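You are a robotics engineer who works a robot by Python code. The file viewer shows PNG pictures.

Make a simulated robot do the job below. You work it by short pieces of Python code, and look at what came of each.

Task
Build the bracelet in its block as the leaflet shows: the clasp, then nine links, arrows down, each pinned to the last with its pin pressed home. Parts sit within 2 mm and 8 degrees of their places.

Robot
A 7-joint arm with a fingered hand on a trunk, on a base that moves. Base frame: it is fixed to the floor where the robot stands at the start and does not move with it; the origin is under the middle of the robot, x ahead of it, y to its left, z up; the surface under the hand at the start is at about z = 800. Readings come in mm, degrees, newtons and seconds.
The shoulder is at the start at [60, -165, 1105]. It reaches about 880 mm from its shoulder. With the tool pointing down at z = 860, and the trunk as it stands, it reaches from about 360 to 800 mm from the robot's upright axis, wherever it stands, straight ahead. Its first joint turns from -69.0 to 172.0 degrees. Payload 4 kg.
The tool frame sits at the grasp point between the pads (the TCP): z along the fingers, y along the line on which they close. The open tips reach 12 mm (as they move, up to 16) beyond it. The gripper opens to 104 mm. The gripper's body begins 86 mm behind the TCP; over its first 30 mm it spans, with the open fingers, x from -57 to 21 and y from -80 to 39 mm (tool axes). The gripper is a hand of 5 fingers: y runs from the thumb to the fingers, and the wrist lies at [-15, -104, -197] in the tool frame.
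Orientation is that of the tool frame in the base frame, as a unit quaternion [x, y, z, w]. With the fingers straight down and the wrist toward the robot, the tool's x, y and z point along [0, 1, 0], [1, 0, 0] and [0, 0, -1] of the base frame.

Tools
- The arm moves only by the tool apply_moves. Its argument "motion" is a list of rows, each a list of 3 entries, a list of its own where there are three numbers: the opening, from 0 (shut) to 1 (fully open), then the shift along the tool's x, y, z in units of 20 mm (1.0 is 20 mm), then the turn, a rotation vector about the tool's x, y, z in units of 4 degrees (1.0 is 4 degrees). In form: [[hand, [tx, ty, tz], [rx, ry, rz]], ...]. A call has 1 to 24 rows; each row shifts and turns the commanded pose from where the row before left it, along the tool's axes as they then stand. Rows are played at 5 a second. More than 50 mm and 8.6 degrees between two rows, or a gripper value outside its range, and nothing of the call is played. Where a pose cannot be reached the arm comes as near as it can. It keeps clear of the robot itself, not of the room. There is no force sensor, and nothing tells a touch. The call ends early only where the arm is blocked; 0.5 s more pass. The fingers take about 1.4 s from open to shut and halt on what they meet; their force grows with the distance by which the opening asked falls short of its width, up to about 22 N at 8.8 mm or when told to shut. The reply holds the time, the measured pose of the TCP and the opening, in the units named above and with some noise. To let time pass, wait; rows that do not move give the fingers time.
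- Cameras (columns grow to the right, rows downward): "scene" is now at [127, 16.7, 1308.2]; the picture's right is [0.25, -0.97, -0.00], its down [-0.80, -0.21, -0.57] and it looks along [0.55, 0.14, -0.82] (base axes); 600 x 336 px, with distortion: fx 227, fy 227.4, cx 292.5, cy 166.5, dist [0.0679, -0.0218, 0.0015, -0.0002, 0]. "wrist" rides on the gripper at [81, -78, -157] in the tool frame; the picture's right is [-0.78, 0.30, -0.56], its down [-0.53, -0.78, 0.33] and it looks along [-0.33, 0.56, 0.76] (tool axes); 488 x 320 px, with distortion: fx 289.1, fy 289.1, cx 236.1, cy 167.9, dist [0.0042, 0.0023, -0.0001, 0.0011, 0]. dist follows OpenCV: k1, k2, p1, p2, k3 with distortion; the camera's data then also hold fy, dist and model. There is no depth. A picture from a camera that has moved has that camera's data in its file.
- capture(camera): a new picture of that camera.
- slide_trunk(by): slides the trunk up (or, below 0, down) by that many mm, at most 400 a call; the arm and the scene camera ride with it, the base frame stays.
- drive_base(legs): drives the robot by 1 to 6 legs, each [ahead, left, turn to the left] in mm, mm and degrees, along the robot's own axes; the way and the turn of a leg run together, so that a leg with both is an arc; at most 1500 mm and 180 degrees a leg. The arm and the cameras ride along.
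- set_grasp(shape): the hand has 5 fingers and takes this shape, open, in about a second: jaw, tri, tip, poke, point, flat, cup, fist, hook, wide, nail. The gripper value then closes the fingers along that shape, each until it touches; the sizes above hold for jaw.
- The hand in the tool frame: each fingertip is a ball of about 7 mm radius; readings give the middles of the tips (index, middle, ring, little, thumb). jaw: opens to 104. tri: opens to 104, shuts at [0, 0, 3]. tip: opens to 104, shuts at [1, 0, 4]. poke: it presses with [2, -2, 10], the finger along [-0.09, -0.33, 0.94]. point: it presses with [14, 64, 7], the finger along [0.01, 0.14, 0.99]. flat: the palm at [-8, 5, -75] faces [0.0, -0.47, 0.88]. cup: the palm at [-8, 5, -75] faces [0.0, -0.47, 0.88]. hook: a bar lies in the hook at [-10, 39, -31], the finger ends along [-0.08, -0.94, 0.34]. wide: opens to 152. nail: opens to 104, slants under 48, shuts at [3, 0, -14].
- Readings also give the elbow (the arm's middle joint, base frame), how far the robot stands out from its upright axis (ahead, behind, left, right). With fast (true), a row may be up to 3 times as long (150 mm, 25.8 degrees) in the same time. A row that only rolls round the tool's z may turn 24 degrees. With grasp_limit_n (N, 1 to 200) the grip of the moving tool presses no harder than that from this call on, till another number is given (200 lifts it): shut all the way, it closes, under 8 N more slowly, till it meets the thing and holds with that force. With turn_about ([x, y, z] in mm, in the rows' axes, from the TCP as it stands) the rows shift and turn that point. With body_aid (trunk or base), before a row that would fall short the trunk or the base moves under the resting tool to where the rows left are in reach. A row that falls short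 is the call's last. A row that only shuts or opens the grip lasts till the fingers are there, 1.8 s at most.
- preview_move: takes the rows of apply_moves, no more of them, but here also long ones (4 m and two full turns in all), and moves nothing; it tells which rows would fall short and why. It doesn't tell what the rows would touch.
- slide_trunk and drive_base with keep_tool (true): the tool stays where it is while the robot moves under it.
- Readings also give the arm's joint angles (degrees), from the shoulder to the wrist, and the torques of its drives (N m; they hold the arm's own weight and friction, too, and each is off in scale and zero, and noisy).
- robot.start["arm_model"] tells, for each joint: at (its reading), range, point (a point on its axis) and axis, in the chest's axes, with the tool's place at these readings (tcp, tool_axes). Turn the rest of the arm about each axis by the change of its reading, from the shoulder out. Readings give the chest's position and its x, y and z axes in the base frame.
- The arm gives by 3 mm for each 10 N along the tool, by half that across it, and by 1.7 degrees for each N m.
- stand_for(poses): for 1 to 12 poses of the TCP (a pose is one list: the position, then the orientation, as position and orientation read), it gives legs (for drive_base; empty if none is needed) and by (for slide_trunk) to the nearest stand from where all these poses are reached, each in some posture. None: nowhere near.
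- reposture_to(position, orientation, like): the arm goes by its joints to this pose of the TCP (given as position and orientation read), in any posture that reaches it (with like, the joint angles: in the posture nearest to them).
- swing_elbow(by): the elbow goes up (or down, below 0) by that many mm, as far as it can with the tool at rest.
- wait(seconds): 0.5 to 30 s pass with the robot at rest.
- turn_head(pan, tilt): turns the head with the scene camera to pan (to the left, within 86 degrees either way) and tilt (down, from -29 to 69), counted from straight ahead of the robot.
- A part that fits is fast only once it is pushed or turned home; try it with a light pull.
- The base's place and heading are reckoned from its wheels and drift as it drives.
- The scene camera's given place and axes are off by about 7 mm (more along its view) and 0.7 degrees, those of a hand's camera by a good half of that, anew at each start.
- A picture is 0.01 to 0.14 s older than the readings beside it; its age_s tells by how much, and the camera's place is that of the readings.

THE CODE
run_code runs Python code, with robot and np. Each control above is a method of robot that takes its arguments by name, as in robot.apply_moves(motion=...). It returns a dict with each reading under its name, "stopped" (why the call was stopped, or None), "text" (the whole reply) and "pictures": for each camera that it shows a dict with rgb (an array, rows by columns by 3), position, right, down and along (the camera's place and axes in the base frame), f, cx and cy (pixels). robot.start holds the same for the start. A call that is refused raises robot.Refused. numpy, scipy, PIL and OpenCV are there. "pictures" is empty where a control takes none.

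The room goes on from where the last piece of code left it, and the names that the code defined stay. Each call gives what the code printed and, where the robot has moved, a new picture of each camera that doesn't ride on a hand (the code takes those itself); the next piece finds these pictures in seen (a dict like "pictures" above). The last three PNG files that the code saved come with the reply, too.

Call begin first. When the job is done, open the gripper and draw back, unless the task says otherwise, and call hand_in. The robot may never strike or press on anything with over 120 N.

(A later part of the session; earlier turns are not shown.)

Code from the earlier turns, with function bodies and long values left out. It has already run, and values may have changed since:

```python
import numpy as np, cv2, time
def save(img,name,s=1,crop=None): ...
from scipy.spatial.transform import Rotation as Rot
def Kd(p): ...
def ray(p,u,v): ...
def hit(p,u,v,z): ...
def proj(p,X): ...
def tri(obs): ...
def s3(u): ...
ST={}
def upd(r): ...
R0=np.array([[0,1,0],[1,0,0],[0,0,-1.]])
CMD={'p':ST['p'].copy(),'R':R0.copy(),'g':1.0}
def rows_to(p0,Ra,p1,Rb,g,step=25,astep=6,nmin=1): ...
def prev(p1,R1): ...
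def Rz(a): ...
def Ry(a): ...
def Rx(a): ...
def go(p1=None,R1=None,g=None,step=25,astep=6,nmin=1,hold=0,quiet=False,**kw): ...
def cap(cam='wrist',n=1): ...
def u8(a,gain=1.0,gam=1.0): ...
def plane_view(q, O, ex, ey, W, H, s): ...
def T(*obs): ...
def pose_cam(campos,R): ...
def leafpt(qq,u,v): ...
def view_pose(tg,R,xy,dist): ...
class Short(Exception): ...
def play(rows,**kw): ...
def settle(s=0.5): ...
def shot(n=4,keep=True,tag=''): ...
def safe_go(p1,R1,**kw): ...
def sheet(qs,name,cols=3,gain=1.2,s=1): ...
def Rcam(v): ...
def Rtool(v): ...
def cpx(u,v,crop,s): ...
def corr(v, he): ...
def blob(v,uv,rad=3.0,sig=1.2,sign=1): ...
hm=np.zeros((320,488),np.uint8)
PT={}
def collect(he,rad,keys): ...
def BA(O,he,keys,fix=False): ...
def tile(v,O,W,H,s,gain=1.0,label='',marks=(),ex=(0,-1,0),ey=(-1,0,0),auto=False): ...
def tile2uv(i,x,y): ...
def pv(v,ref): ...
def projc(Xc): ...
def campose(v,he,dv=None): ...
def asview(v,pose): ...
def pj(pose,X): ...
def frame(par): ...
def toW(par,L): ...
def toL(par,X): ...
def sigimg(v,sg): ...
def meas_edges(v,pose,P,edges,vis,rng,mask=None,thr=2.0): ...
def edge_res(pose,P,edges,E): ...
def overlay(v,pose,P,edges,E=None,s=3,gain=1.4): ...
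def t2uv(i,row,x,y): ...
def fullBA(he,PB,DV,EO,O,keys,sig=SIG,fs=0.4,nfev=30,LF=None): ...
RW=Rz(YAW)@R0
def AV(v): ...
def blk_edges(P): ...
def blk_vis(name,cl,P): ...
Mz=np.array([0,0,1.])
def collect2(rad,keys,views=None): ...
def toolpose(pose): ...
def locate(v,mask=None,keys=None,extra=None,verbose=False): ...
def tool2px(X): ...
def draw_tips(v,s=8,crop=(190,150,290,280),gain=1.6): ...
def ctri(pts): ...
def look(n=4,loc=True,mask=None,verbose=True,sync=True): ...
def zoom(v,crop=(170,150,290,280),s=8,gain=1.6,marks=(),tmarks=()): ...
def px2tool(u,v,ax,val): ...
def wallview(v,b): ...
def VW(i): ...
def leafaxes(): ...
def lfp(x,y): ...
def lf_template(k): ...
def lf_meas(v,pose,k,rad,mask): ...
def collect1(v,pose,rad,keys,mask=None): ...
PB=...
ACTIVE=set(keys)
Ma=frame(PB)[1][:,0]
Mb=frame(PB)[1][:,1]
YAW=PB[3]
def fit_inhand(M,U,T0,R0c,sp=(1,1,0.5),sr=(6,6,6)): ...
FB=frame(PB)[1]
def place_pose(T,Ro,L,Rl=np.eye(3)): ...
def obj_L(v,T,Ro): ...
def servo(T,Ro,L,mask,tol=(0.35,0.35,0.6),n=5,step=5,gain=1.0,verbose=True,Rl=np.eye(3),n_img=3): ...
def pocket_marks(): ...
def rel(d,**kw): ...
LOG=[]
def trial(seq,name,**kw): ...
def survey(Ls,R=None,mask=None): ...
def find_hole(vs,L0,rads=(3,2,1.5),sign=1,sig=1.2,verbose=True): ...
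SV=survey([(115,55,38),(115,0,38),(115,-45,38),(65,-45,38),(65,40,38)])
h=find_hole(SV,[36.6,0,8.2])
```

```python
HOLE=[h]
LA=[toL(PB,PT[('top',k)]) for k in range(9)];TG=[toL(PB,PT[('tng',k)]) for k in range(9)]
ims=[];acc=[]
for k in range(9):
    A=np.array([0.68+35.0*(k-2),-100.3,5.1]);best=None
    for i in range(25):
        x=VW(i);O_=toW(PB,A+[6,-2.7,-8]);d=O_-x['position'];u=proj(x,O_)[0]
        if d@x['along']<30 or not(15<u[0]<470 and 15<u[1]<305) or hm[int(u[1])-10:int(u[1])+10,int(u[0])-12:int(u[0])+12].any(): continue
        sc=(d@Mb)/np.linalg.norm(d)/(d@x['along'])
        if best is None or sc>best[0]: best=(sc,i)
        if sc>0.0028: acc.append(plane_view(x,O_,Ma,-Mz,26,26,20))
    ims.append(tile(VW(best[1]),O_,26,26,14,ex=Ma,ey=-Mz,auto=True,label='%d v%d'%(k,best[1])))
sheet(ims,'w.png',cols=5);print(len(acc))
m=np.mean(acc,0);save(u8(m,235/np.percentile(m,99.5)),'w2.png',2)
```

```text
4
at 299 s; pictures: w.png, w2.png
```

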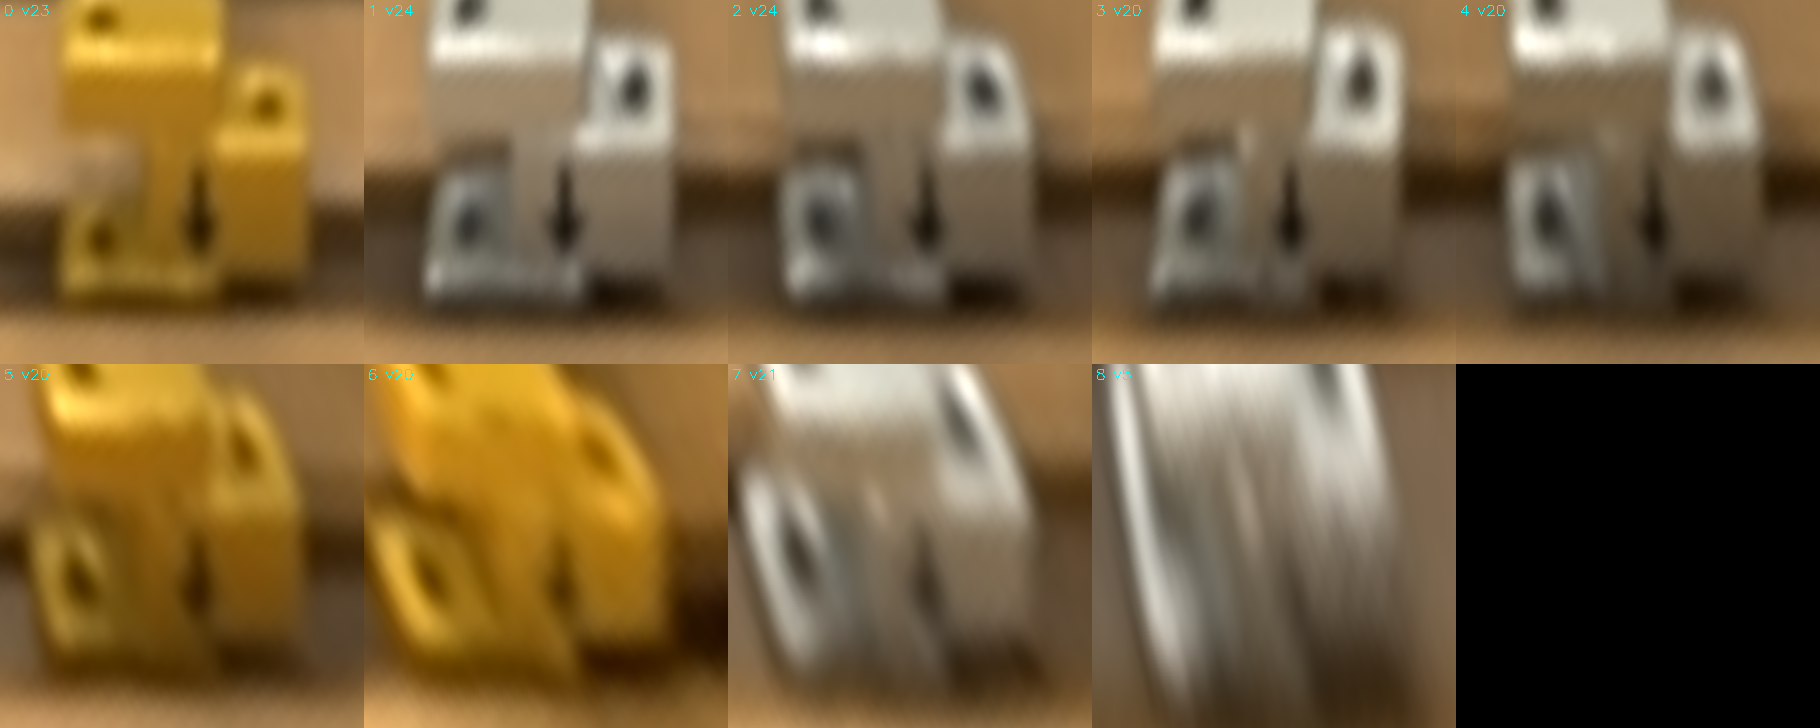

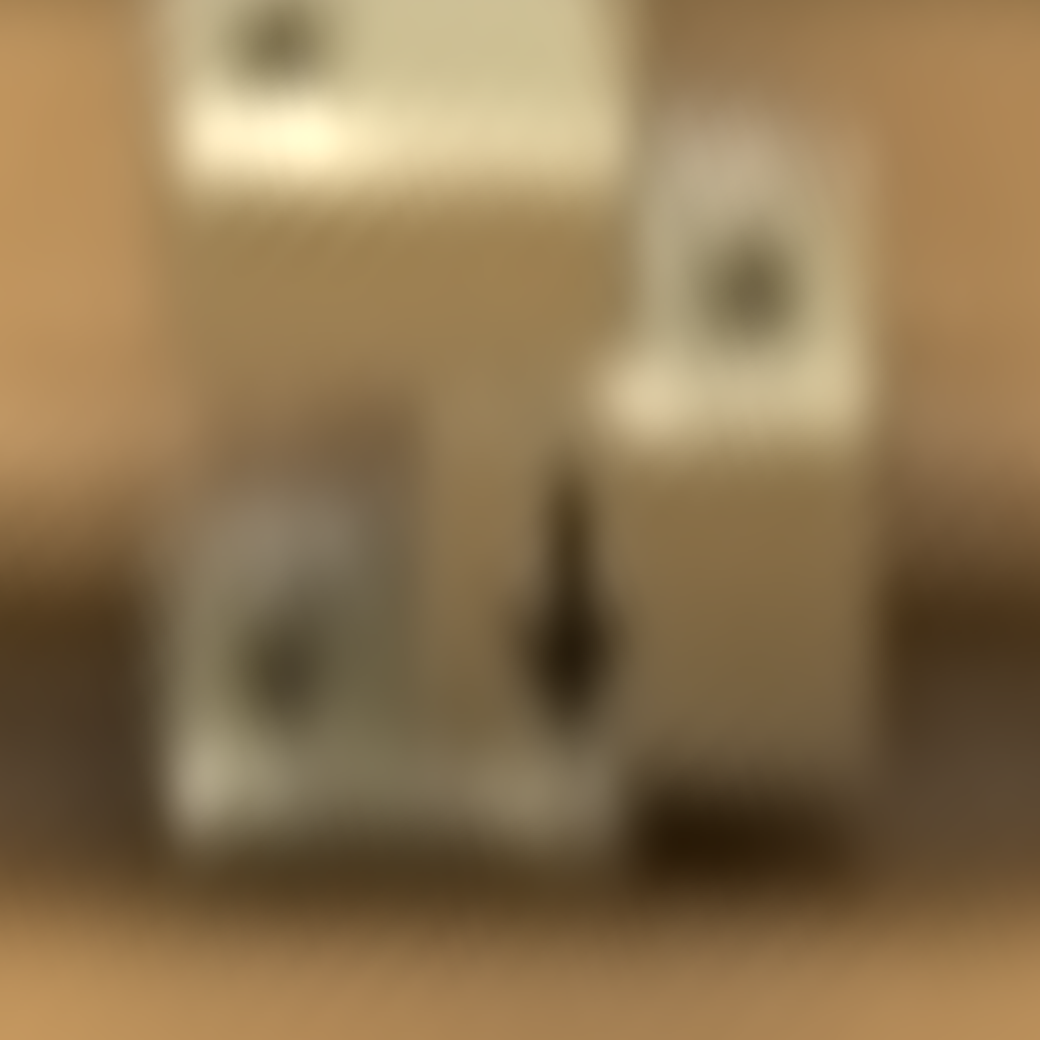

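```python
def fmask(v,extra=None):
    # hand mask that follows the fingertips
    m=np.zeros((320,488),np.uint8)
    cv2.fillPoly(m,[np.array([[255,150],[303,114],[337,111],[488,222],[488,320],[352,320],[330,270],[292,288],[263,295],[241,278],[236,240],[250,215]])],1)
    ti=tool2px(v['tips'][0]);tt=tool2px(v['tips'][4])
    cv2.line(m,tuple(int(x) for x in ti),(272,162),1,32);cv2.line(m,tuple(int(x) for x in tt),(255,int(tt[1])+12),1,40)
    if extra is not None: m|=extra
    return m
HELD={'m':None}
def look(n=3,loc=True,mask=None,verbose=False,sync=False,K=0.0):
    v=shot(n=n,keep=False)
    locate(v,mask=fmask(v,HELD['m']) if mask is None else mask,verbose=verbose)
    if sync: CMD['p']=v['pt'].copy();CMD['R']=v['Rt'].copy()
    elif K: CMD['p']=CMD['p']+K*(v['pt']-CMD['p'])
    v['tq']=ST['r']['joint torques']
    return v
def nudge_to(P,step=5,up=0.6):
    d=np.linalg.norm(P-CMD['p'])
    if d<0.4:
        rows=rows_to(CMD['p'],CMD['R'],P+[0,0,up],CMD['R'],CMD['g'])+rows_to(P+[0,0,up],CMD['R'],P,CMD['R'],CMD['g'])
        CMD['p']=np.array(P);play(rows)
    else: go(P,step=step,quiet=True)
def kservo(T,Ro,L,tol=(0.5,0.5,0.8),n=8,step=6,verbose=True,Rl=np.eye(3),first=True,k0=0):
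    P,R=place_pose(T,Ro,L,Rl);L=np.array(L,float);errs=[]
    for i in range(n):
        if i==0 and first: go(P,R,step=step,astep=3,quiet=True)
        elif i==1 and first and np.degrees(np.linalg.norm(Rot.from_matrix(R@v['Rt'].T).as_rotvec()))>0.5:
            CMD['R']=v['Rt'].copy();go(P,R,step=step,quiet=True)
        else:
            if i>0: P=toW(PB,L)-v['Rt']@T
            nudge_to(P,step)
        v=look(K=max(0.3,[0.8,0.5,0.35,0.3][min(i+k0,3)]));l,rv=obj_L(v,T,Ro);e=l-L;errs.append(e.round(2).tolist())
        if (abs(e)<tol).all(): break
    if verbose: print(' servo',errs,'rot',rv.round(1),'sd',v['sd'].round(2))
    return v
ROBJ0=RW.T@FB   # object axes in the tool frame for an upright grasp
BALLC=np.array([0.5,0.0,3.4])
def link_rack(k): return np.array([0.68+35.0*(k-2),-100.3,5.1])
k=1;A=link_rack(k)
ACTIVE.discard(('top',k));ACTIVE.discard(('tng',k))
go(toW(PB,A+[6,0,35]),RW,g=0.16,quiet=True)
v=kservo(BALLC,ROBJ0,A+[6,0,12],tol=(0.8,0.8,1.5),n=3)
print(v['tips'][[0,4]],v['w'])
v=kservo(BALLC,ROBJ0,A+[6,0,-3.3],tol=(0.6,0.4,0.6),k0=1)
LM=np.array([[0,0,0],[11.95,0,-6.15],[0,0,-15.7]])
save(zoom(v,crop=(190,180,275,260),s=12,gain=2,marks=toW(PB,A+LM),tmarks=[v['tips'][0],v['tips'][4]]),'w.png');save(overlay(v,v['pose'],PB,blk_edges,v['E']),'w3.png')
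```

```text
servo [[-1.71, -1.35, -2.21], [0.29, 0.49, -0.41]] rot [ 0.2  0.3 -0. ] sd [0.11 0.09 0.21]
[[  0.1  15.4   4.4]
 [  0.  -16.3   3.1]] 17.9
 servo [[0.08, 0.97, 0.13], [0.11, 1.04, 0.2], [-0.32, 0.7, 0.97], [-0.37, -0.8, -0.15], [0.21, -0.44, 0.1], [-0.36, 0.17, -0.4]] rot [ 0.3  0.2 -0. ] sd [0.12 0.1  0.21]
at 310 s; pictures: scene, w.png, w3.png
```

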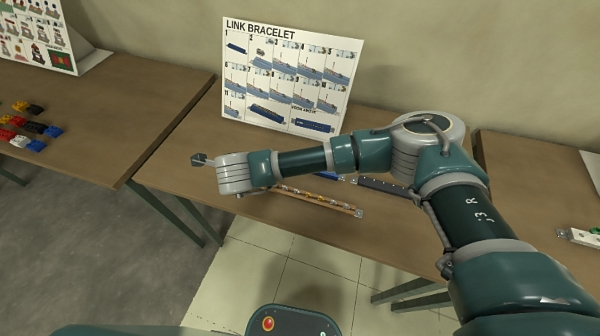

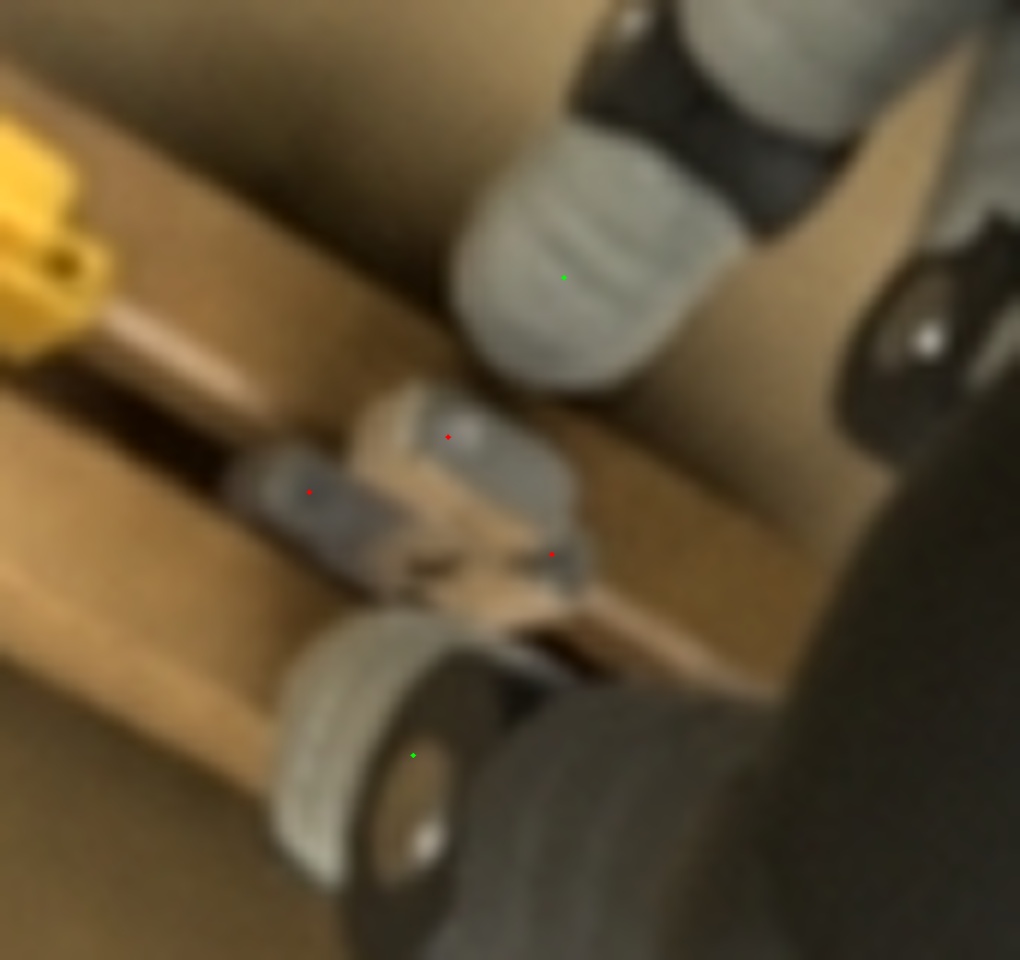

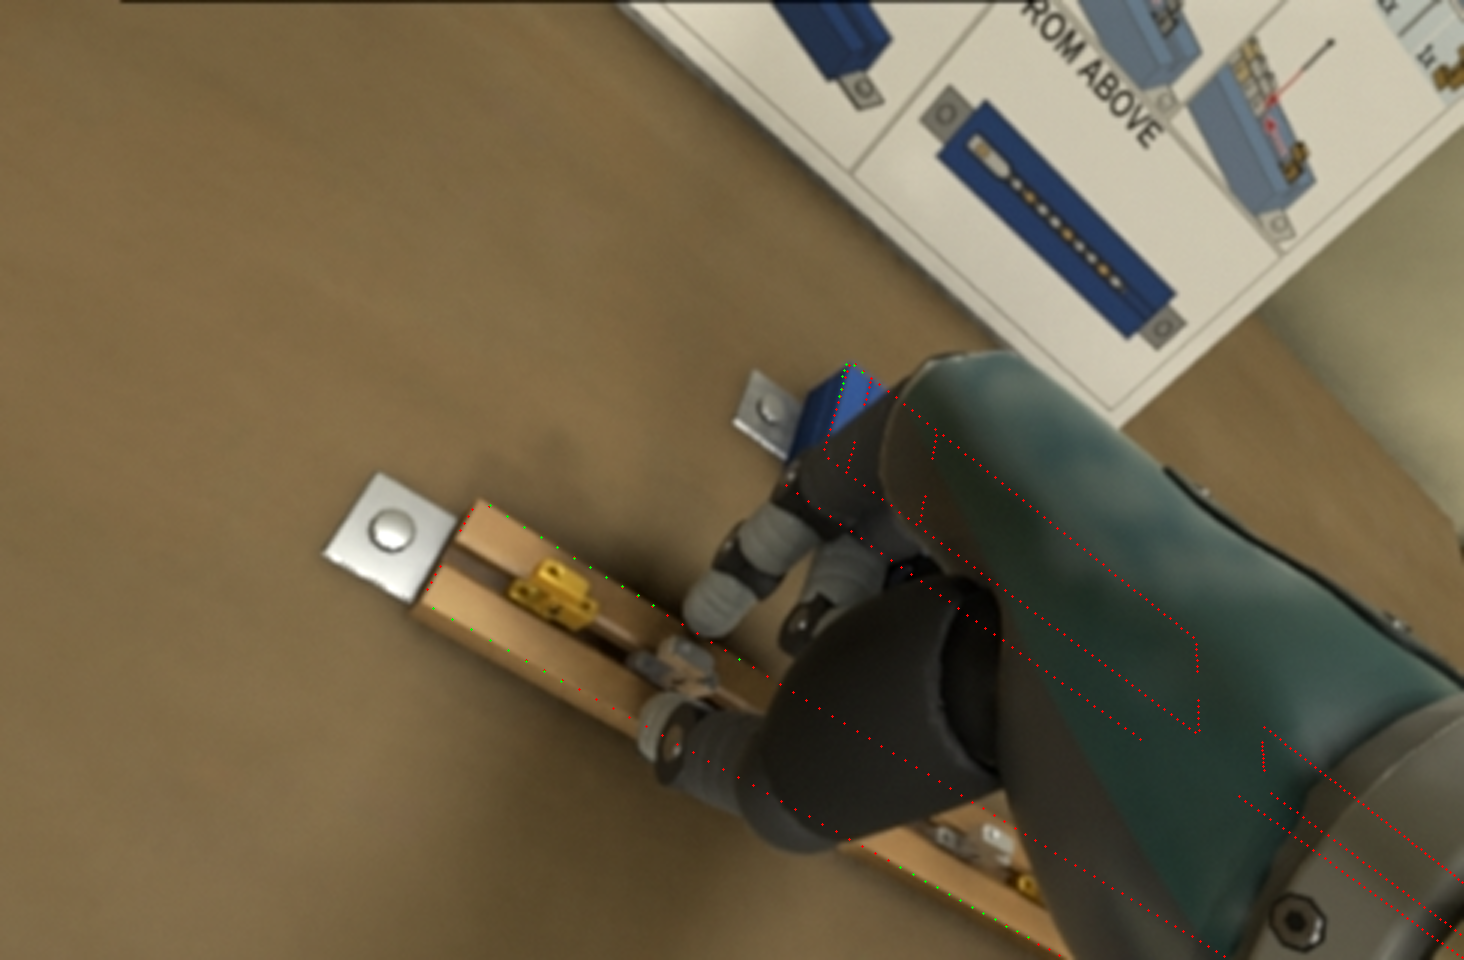

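```python
def inhand(v,A): return v['Rt'].T@(toW(PB,A)-v['pt']),v['Rt'].T@FB
CR=(190,180,275,260)
LOUT=np.array([[-2.8,-2.6,0],[8.8,-2.6,0],[8.8,2.6,0],[-2.8,2.6,0],[-2.8,-2.6,-21],[-2.8,2.6,-21],[-2.8,-2.6,-15.7],[-2.8,2.6,-15.7],[0,0,0],[0,0,-15.7]])
v0=v;Tl,Rl_=inhand(v0,A)
go(g=0.0,hold=2,grasp_limit_n=6,quiet=True);v1=look();print(v1['L']-v0['L'],v1['tips'][[0,4]].ravel(),v1['w'])
rel([0,0,8],step=2.5);v2=look();print(v2['tips'][[0,4]].ravel(),v2['w'])
rel([0,0,32],step=10);v3=look();print(v3['tips'][[0,4]].ravel(),v3['w'])
sheet([zoom(x,crop=CR,s=9,gain=2,tmarks=Tl+LOUT@Rl_.T) for x in (v0,v1,v2,v3)],'w.png',cols=2)
```

```text
[-0.01241512  0.18637258 -0.08994805] [ 2.5  6.7  4.9 -0.3 -8.   3.3] 0.0
[ 2.5  6.7  4.9  0.3 -8.8  2.4] 0.0
[ 2.5  6.7  4.9  1.2 -8.9  3.1] 0.0
at 315 s; pictures: scene, w.png
```

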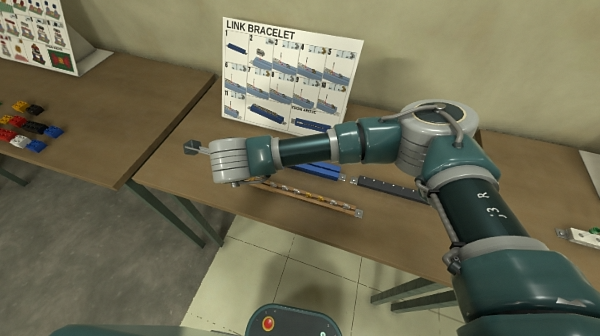

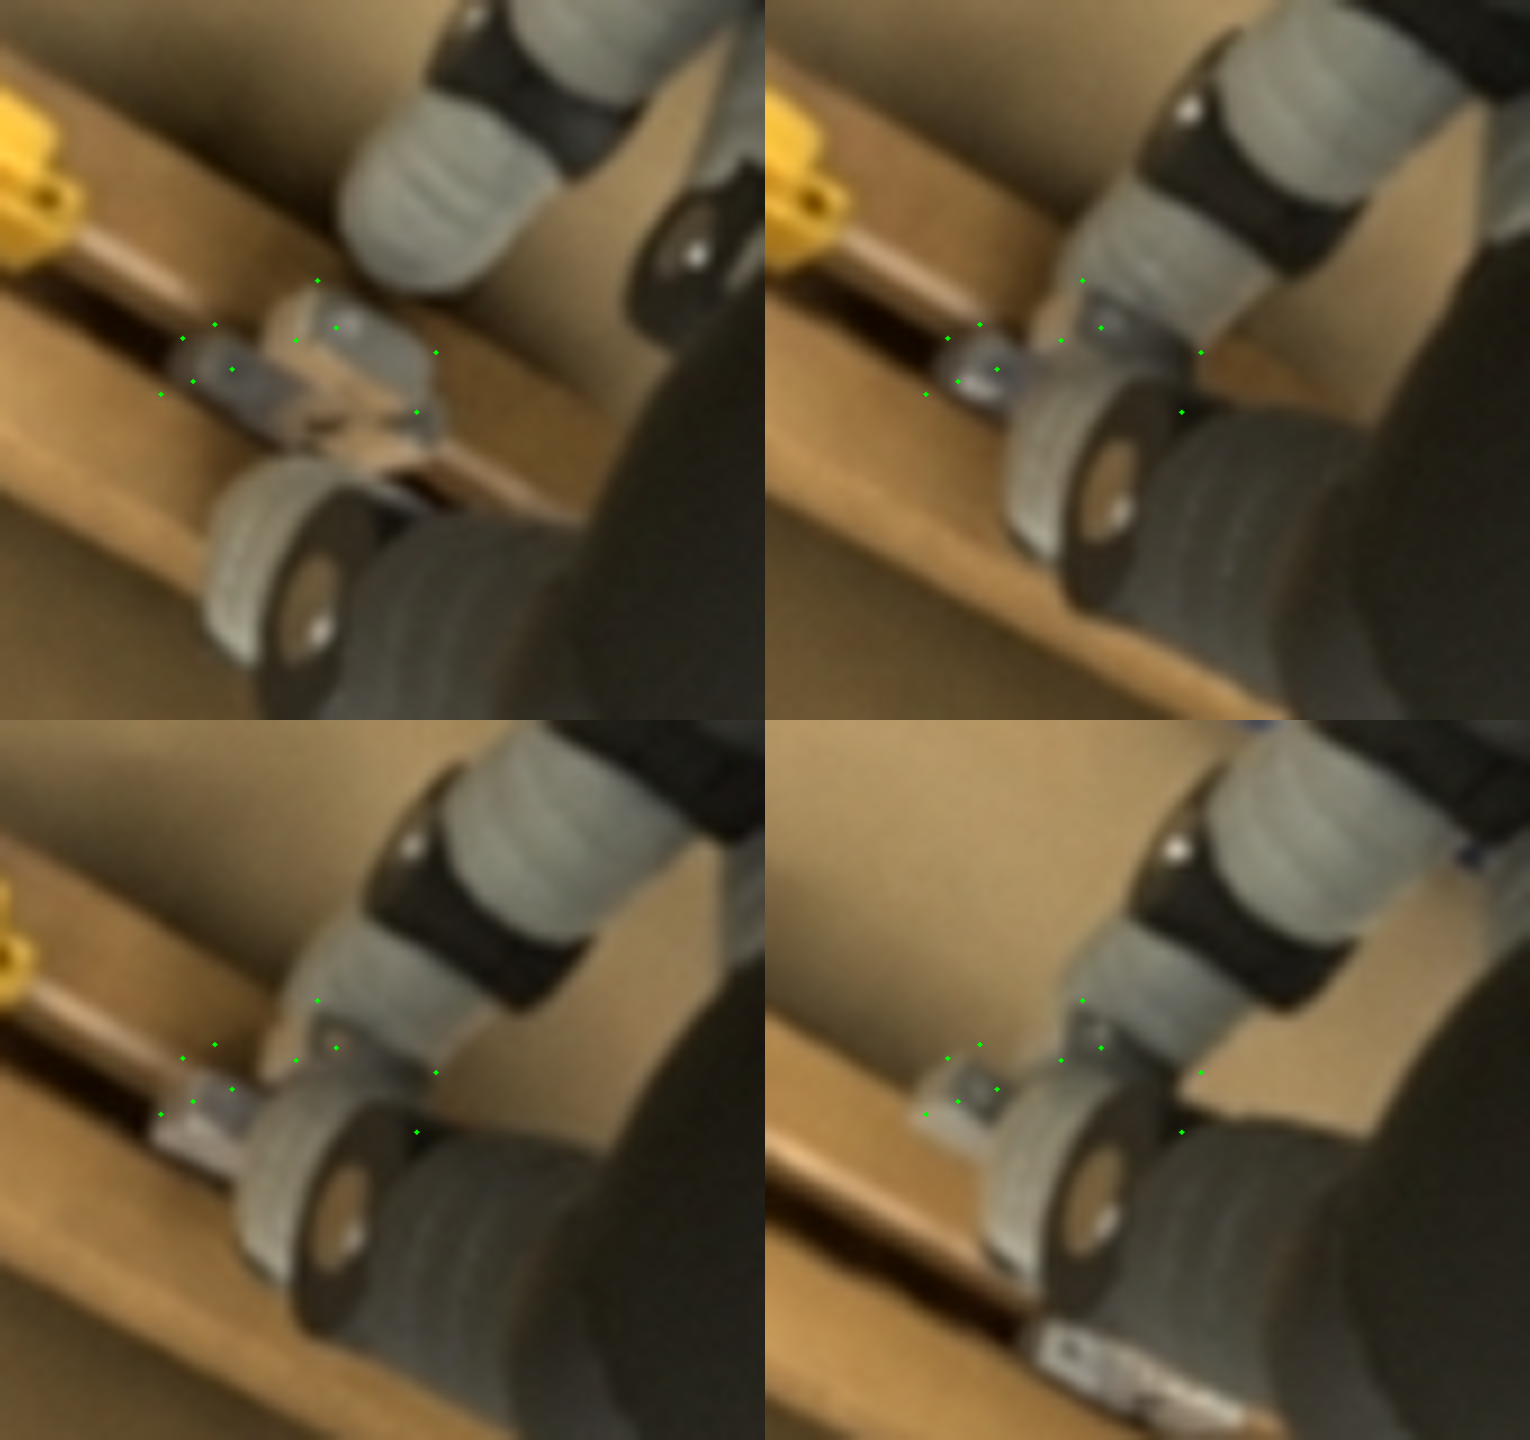

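```python
hmL=np.zeros((320,488),np.uint8);cv2.fillPoly(hmL,[np.array([[200,215],[225,202],[250,220],[230,245],[200,232]])],1);HELD['m']=hmL
P_,R_=place_pose(Tl,Rl_,[52,0,45]);go(P_,R_,step=20,quiet=True)
v=kservo(Tl,Rl_,[52,0,26],tol=(1,1,1),n=2);v=look(n=10)
print(v['tips'][[0,4]].ravel(),v['w'])
CR2=(198,195,248,240)
def grid(im,s,step=5,crop=CR2):
    im=im.copy()
    for x in range(crop[0]+(-crop[0])%step,crop[2],step): cv2.line(im,(int((x-crop[0]+.5)*s),0),(int((x-crop[0]+.5)*s),10),(255,255,0),1)
    return im
sheet([zoom(x,crop=CR2,s=15,gain=g_,tmarks=Tl+LOUT@Rl_.T) for x,g_ in ((v0,2),(v,2.4))],'w.png',cols=2)
```

```text
servo [[0.95, 0.77, 0.07]] rot [-0.1  0.1 -0. ] sd [0.05 0.04 0.1 ]
[ 2.5  6.7  4.9  0.7 -8.7  3.1] 0.0
at 319 s; pictures: scene, w.png
```

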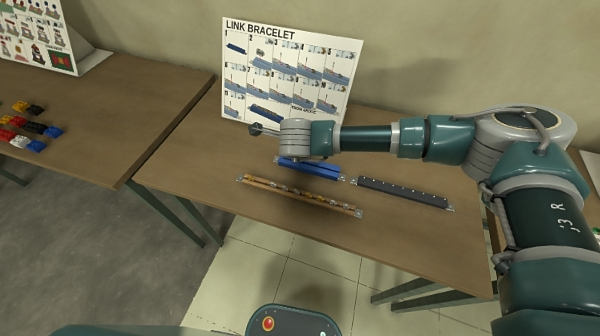

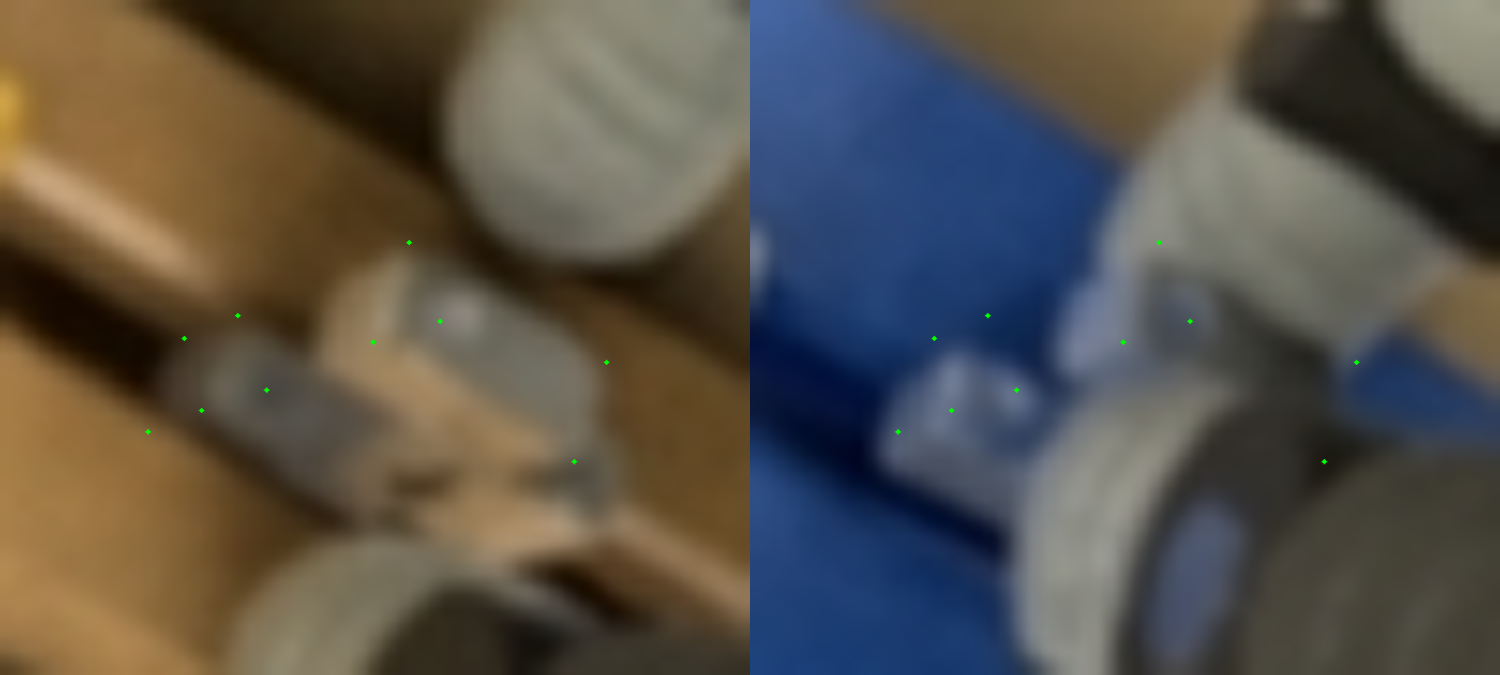

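```python
Rk=Rl_@Rot.from_rotvec(np.radians([-5,0,4.5])).as_matrix();Tk=Tl+Rl_@np.array([-0.6,0,0])
def slotmarks(a0,a1): return [toW(PB,[a,b,0]) for a in np.linspace(a0,a1,4) for b in(-4.2,4.2)]
v=kservo(Tk,Rk,[47,0,24],tol=(1,0.5,1),n=6)
ims=[zoom(v,crop=(185,185,255,245),s=11,gain=2.4,tmarks=Tk+LOUT@Rk.T,marks=slotmarks(40,55))]
rel([0,0,-6],step=2);v=look(K=0.3);print(obj_L(v,Tk,Rk),v['tips'][[0,4]].ravel())
ims.append(zoom(v,crop=(185,185,255,245),s=11,gain=2.4,tmarks=Tk+LOUT@Rk.T,marks=slotmarks(40,55)))
sheet(ims,'w.png',cols=2)
```

```text
servo [[-0.4, -0.32, 0.11]] rot [0.1 0.1 0.1] sd [0.05 0.05 0.11]
(array([45.44761866, -0.42879147, 18.19954614]), array([0.09521467, 0.07578678, 0.10998395])) [ 2.5  6.7  4.9  0.7 -8.7  3.1]
at 322 s; pictures: scene, w.png
```

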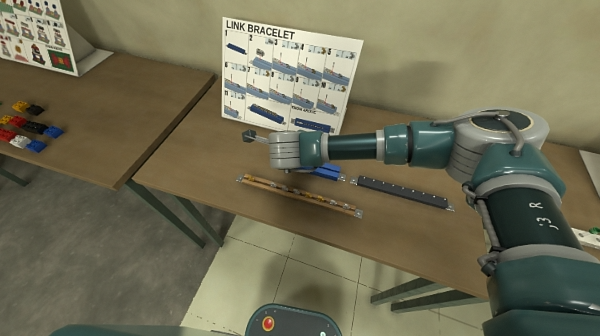

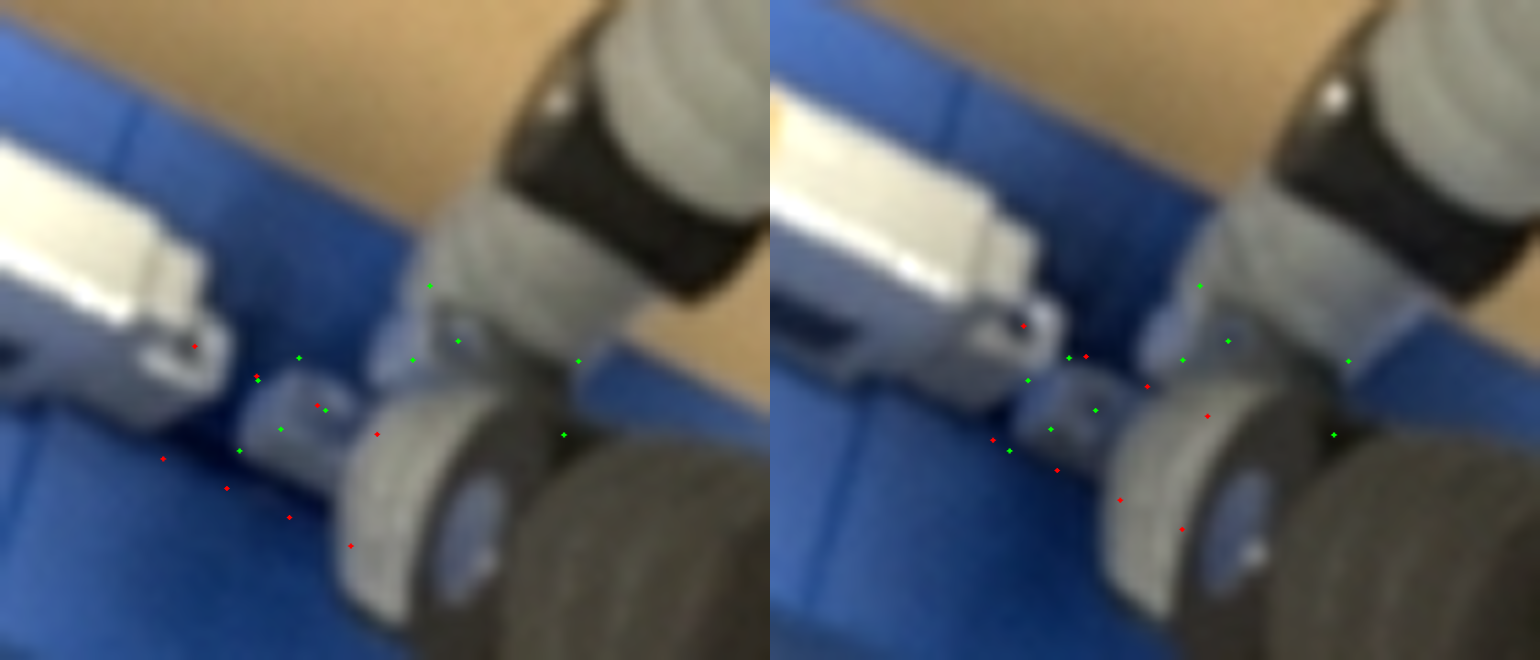

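```python
def objto(T,L,step=2,K=0.0):
    go(toW(PB,L)-CMD['R']@T,step=step,quiet=True);return look(K=K)
def Zv(v,T,R,gain=2.4): return zoom(v,crop=(185,185,255,245),s=7,gain=gain,tmarks=T+LOUT@R.T)
ims=[]
for L in ([44,0,13.8],[40.5,0,13.7],[37.5,0,13.7]):
    v=objto(Tk,L);print(obj_L(v,Tk,Rk)[0].round(2),v['tips'][[0,4]].ravel(),v['tq']);ims.append(Zv(v,Tk,Rk))
sheet(ims,'w.png',cols=3)
```

```text
[42.93  0.34 14.19] [ 2.5  6.7  4.9  0.7 -8.7  3.1] [19.99, 0.1, 7.77, 1.01, -0.82, 0.26, 0.32]
[39.81 -0.08 13.87] [ 2.5  6.7  4.9  0.7 -8.7  3.1] [19.4, -0.58, 7.55, 0.9, -0.61, 0.15, 0.25]
[37.5   0.03 14.04] [ 2.5  6.7  4.9  0.7 -8.7  3.1] [19.11, -0.2, 7.39, 0.89, -0.62, 0.11, 0.22]
at 326 s; pictures: scene, w.png
```

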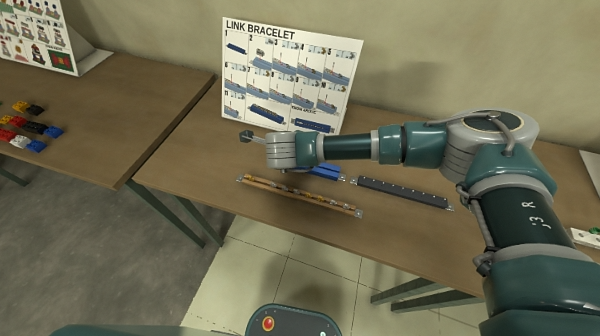

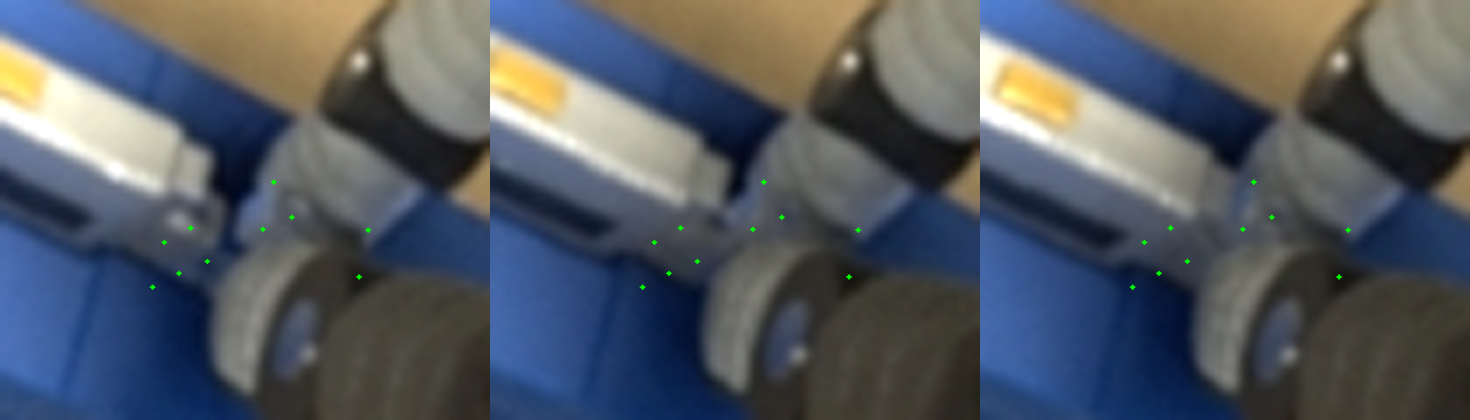

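```python
ims=[]
v=objto(Tk,[35.5,0,13.6]);print(obj_L(v,Tk,Rk)[0].round(2),v['tips'][[0,4]].ravel(),v['tq']);ims.append(Zv(v,Tk,Rk))
go(g=0.16,hold=2,quiet=True);HELD['m']=None;v=look();ims.append(Zv(v,Tk,Rk))
rel([0,0,22],step=5)
def survey(Ls,R=None):
    out=[]
    for L in Ls:
        go(toW(PB,L),RW if R is None else R,quiet=True);out.append(look(n=4,K=0.5))
    return out
def inspect(a):
    return survey([(a+70,-30,38),(a+115,20,38),(a+84,74,38),(a+55,45,38)])
SV=inspect(36)
ht=find_hole(SV,[36.2,0,13.9]);hg=find_hole(SV,[48.2,0,7.75])
sheet(ims,'w2.png',cols=2)
sheet([tile(asview(v,v['pose']),toW(PB,[38,0,13.9]),36,24,20,ex=Ma,ey=-Mb,auto=True,marks=[toW(PB,HOLE[0]+[0,0,6.15])]) for v in SV],'w.png',cols=2)
```

```text
[35.43  0.47 13.84] [ 2.5  6.7  4.9 -0.6 -7.2  3.1] [18.58, -0.28, 7.15, 0.59, -0.61, -0.02, 0.31]
hole [36.03 -0.33 13.99] [0.14, 0.11, 0.08, 0.04]
hole [47.99 -0.34  7.61] [0.05, 0.22, 0.15, 0.09]
at 337 s; pictures: scene, w2.png, w.png
```

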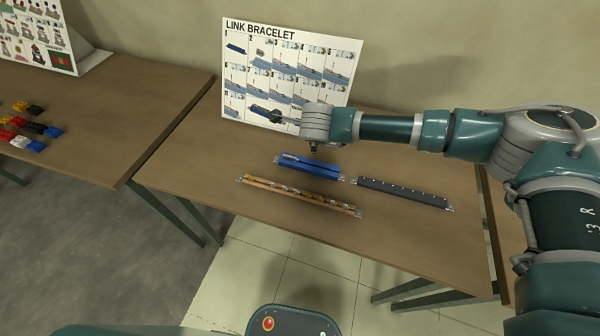

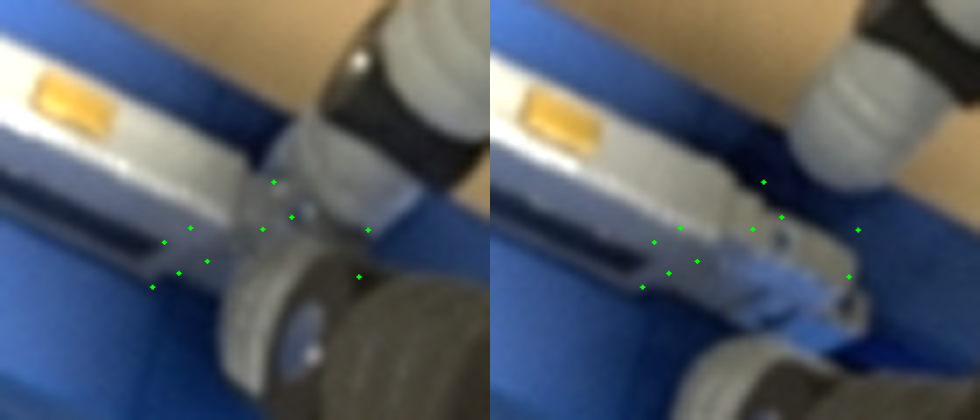

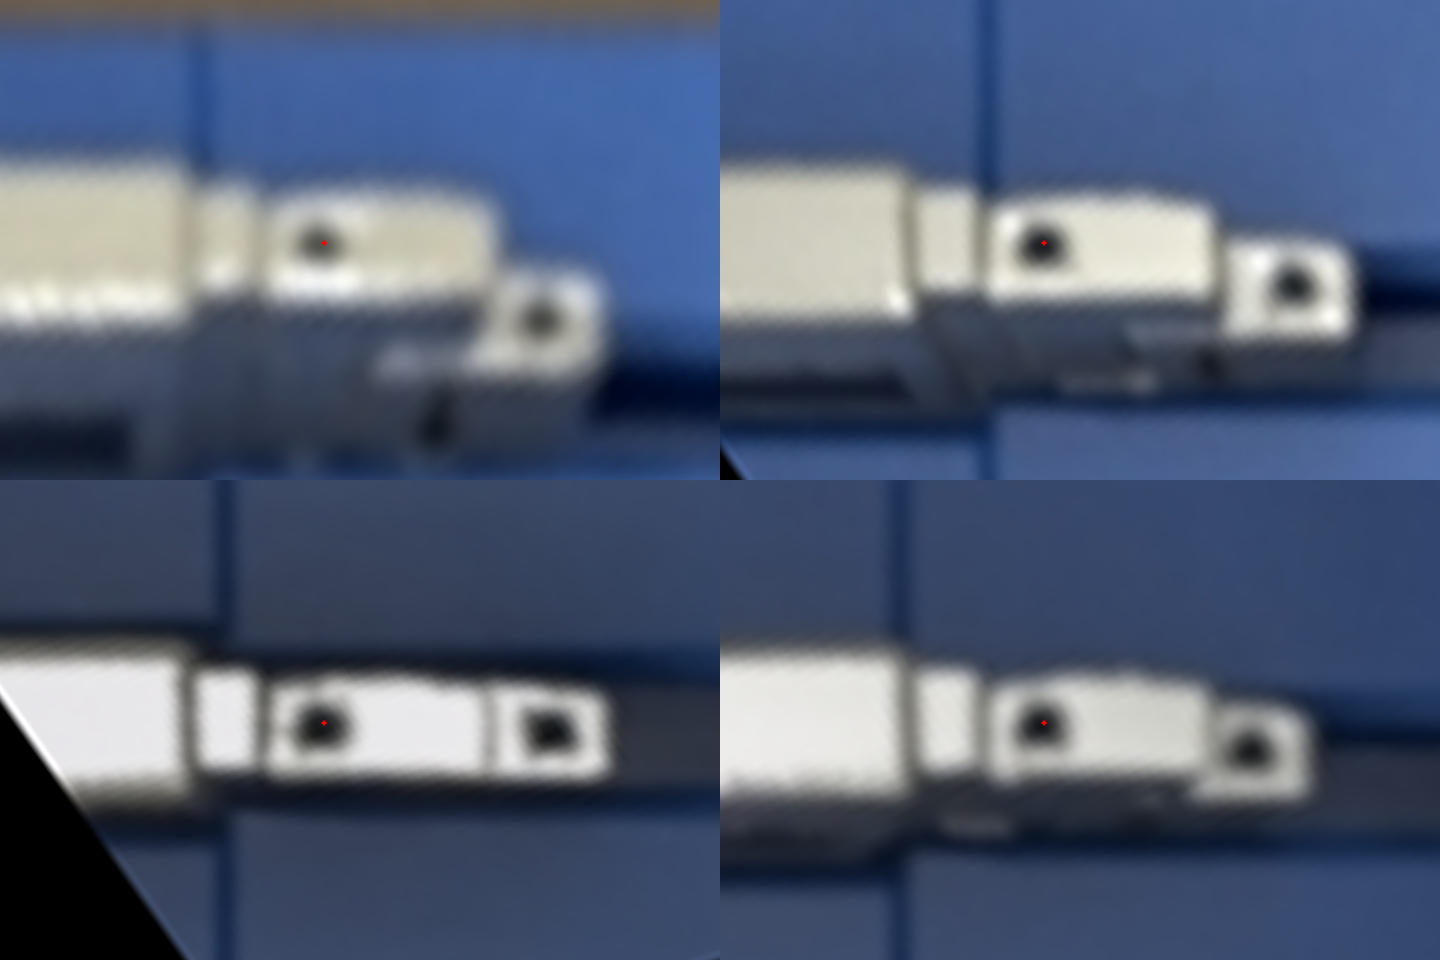

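```python
TOPH=[ht];HOLE.append(hg)
go(toW(PB,[150,0,60]),RW,quiet=True);print(ST['r']['joint angles'])
for yaw in (0,-20,-40,20,40):
  for rho in (20,30):
    R=Rz(YAW+yaw)@Rx(-rho)@R0
    print(yaw,rho,[prev(toW(PB,[a,0,z]),R).split('\n')[0][:70] for a,z in ((36,25),(132,25),(248,5),(456,5))])
```

```text
[84.0, 34.3, -103.2, 115.4, -139.8, 81.3, -80.5]
0 20 ['every row is in reach', 'every row is in reach', 'every row is in reach', 'every row is in reach']
0 30 ['every row is in reach', 'every row is in reach', 'every row is in reach', 'every row is in reach']
-20 20 ['every row is in reach', 'every row is in reach', 'every row is in reach', 'every row is in reach']
-20 30 ['every row is in reach', 'every row is in reach', 'every row is in reach', 'every row is in reach']
-40 20 ['every row is in reach', 'every row is in reach', 'every row is in reach', 'every row is in reach']
-40 30 ['every row is in reach', 'every row is in reach', 'every row is in reach', 'every row is in reach']
20 20 ['every row is in reach', 'every row is in reach', 'every row is in reach', 'every row is in reach']
20 30 ['every row is in reach', 'every row is in reach', 'every row is in reach', 'every row is in reach']
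40 20 ['every row is in reach', 'every row is in reach', 'every row is in reach', 'every row is in reach']
40 30 ['every row is in reach', 'every row is in reach', 'every row is in reach', 'every row is in reach']
at 338 s; pictures: scene
```

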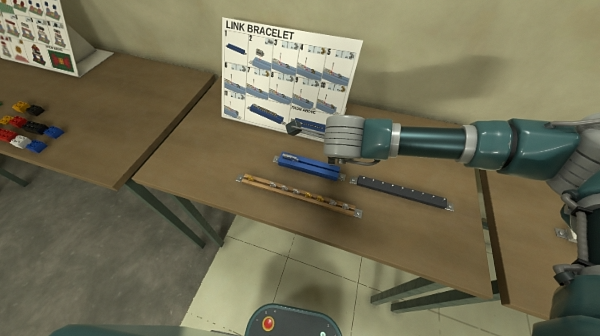

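```python
RHO=25
RPIN=Rz(YAW)@Rx(-RHO)@R0
go(toW(PB,[248,0,45]),RPIN,quiet=True)
ims=[]
for g in (0.10,0.0,0.10,0.05,0.0,0.10):
    go(g=g,hold=2,grasp_limit_n=5,quiet=True);v=look(verbose=False);print(g,v['tips'][[0,4]].ravel(),v['w'])
    ims.append(zoom(v,crop=(195,180,265,255),s=7,gain=2,tmarks=[v['tips'][0],v['tips'][4],[1.2,0,3.8],[1.2+17*np.sin(np.radians(RHO)),0,3.8+17*np.cos(np.radians(RHO))]]))
sheet(ims,'w.png');save(overlay(v,v['pose'],PB,blk_edges,v['E']),'w3.png');print(ST['r']['joint angles'],v['sd'])
```

```text
0.1 [  2.4  11.9   3.9   0.3 -13.1   3.2] 8.9
0.0 [ 0.8  4.8  4.2  0.  -6.9  3.1] 0.0
0.1 [  0.7  11.8   4.2  -0.4 -13.8   2.8] 12.4
0.05 [  1.7   9.7   4.9  -0.1 -11.8   3.4] 3.5
0.0 [ 0.7  4.1  4.1  0.9 -5.7  4.2] 0.3
0.1 [  0.5  11.8   4.1  -0.6 -13.1   3.4] 10.8
[87.7, 34.2, -112.5, 114.7, -138.5, 95.1, -90.8] [0.10038844 0.07834776 0.14859319]
at 352 s; pictures: scene, w.png, w3.png
```

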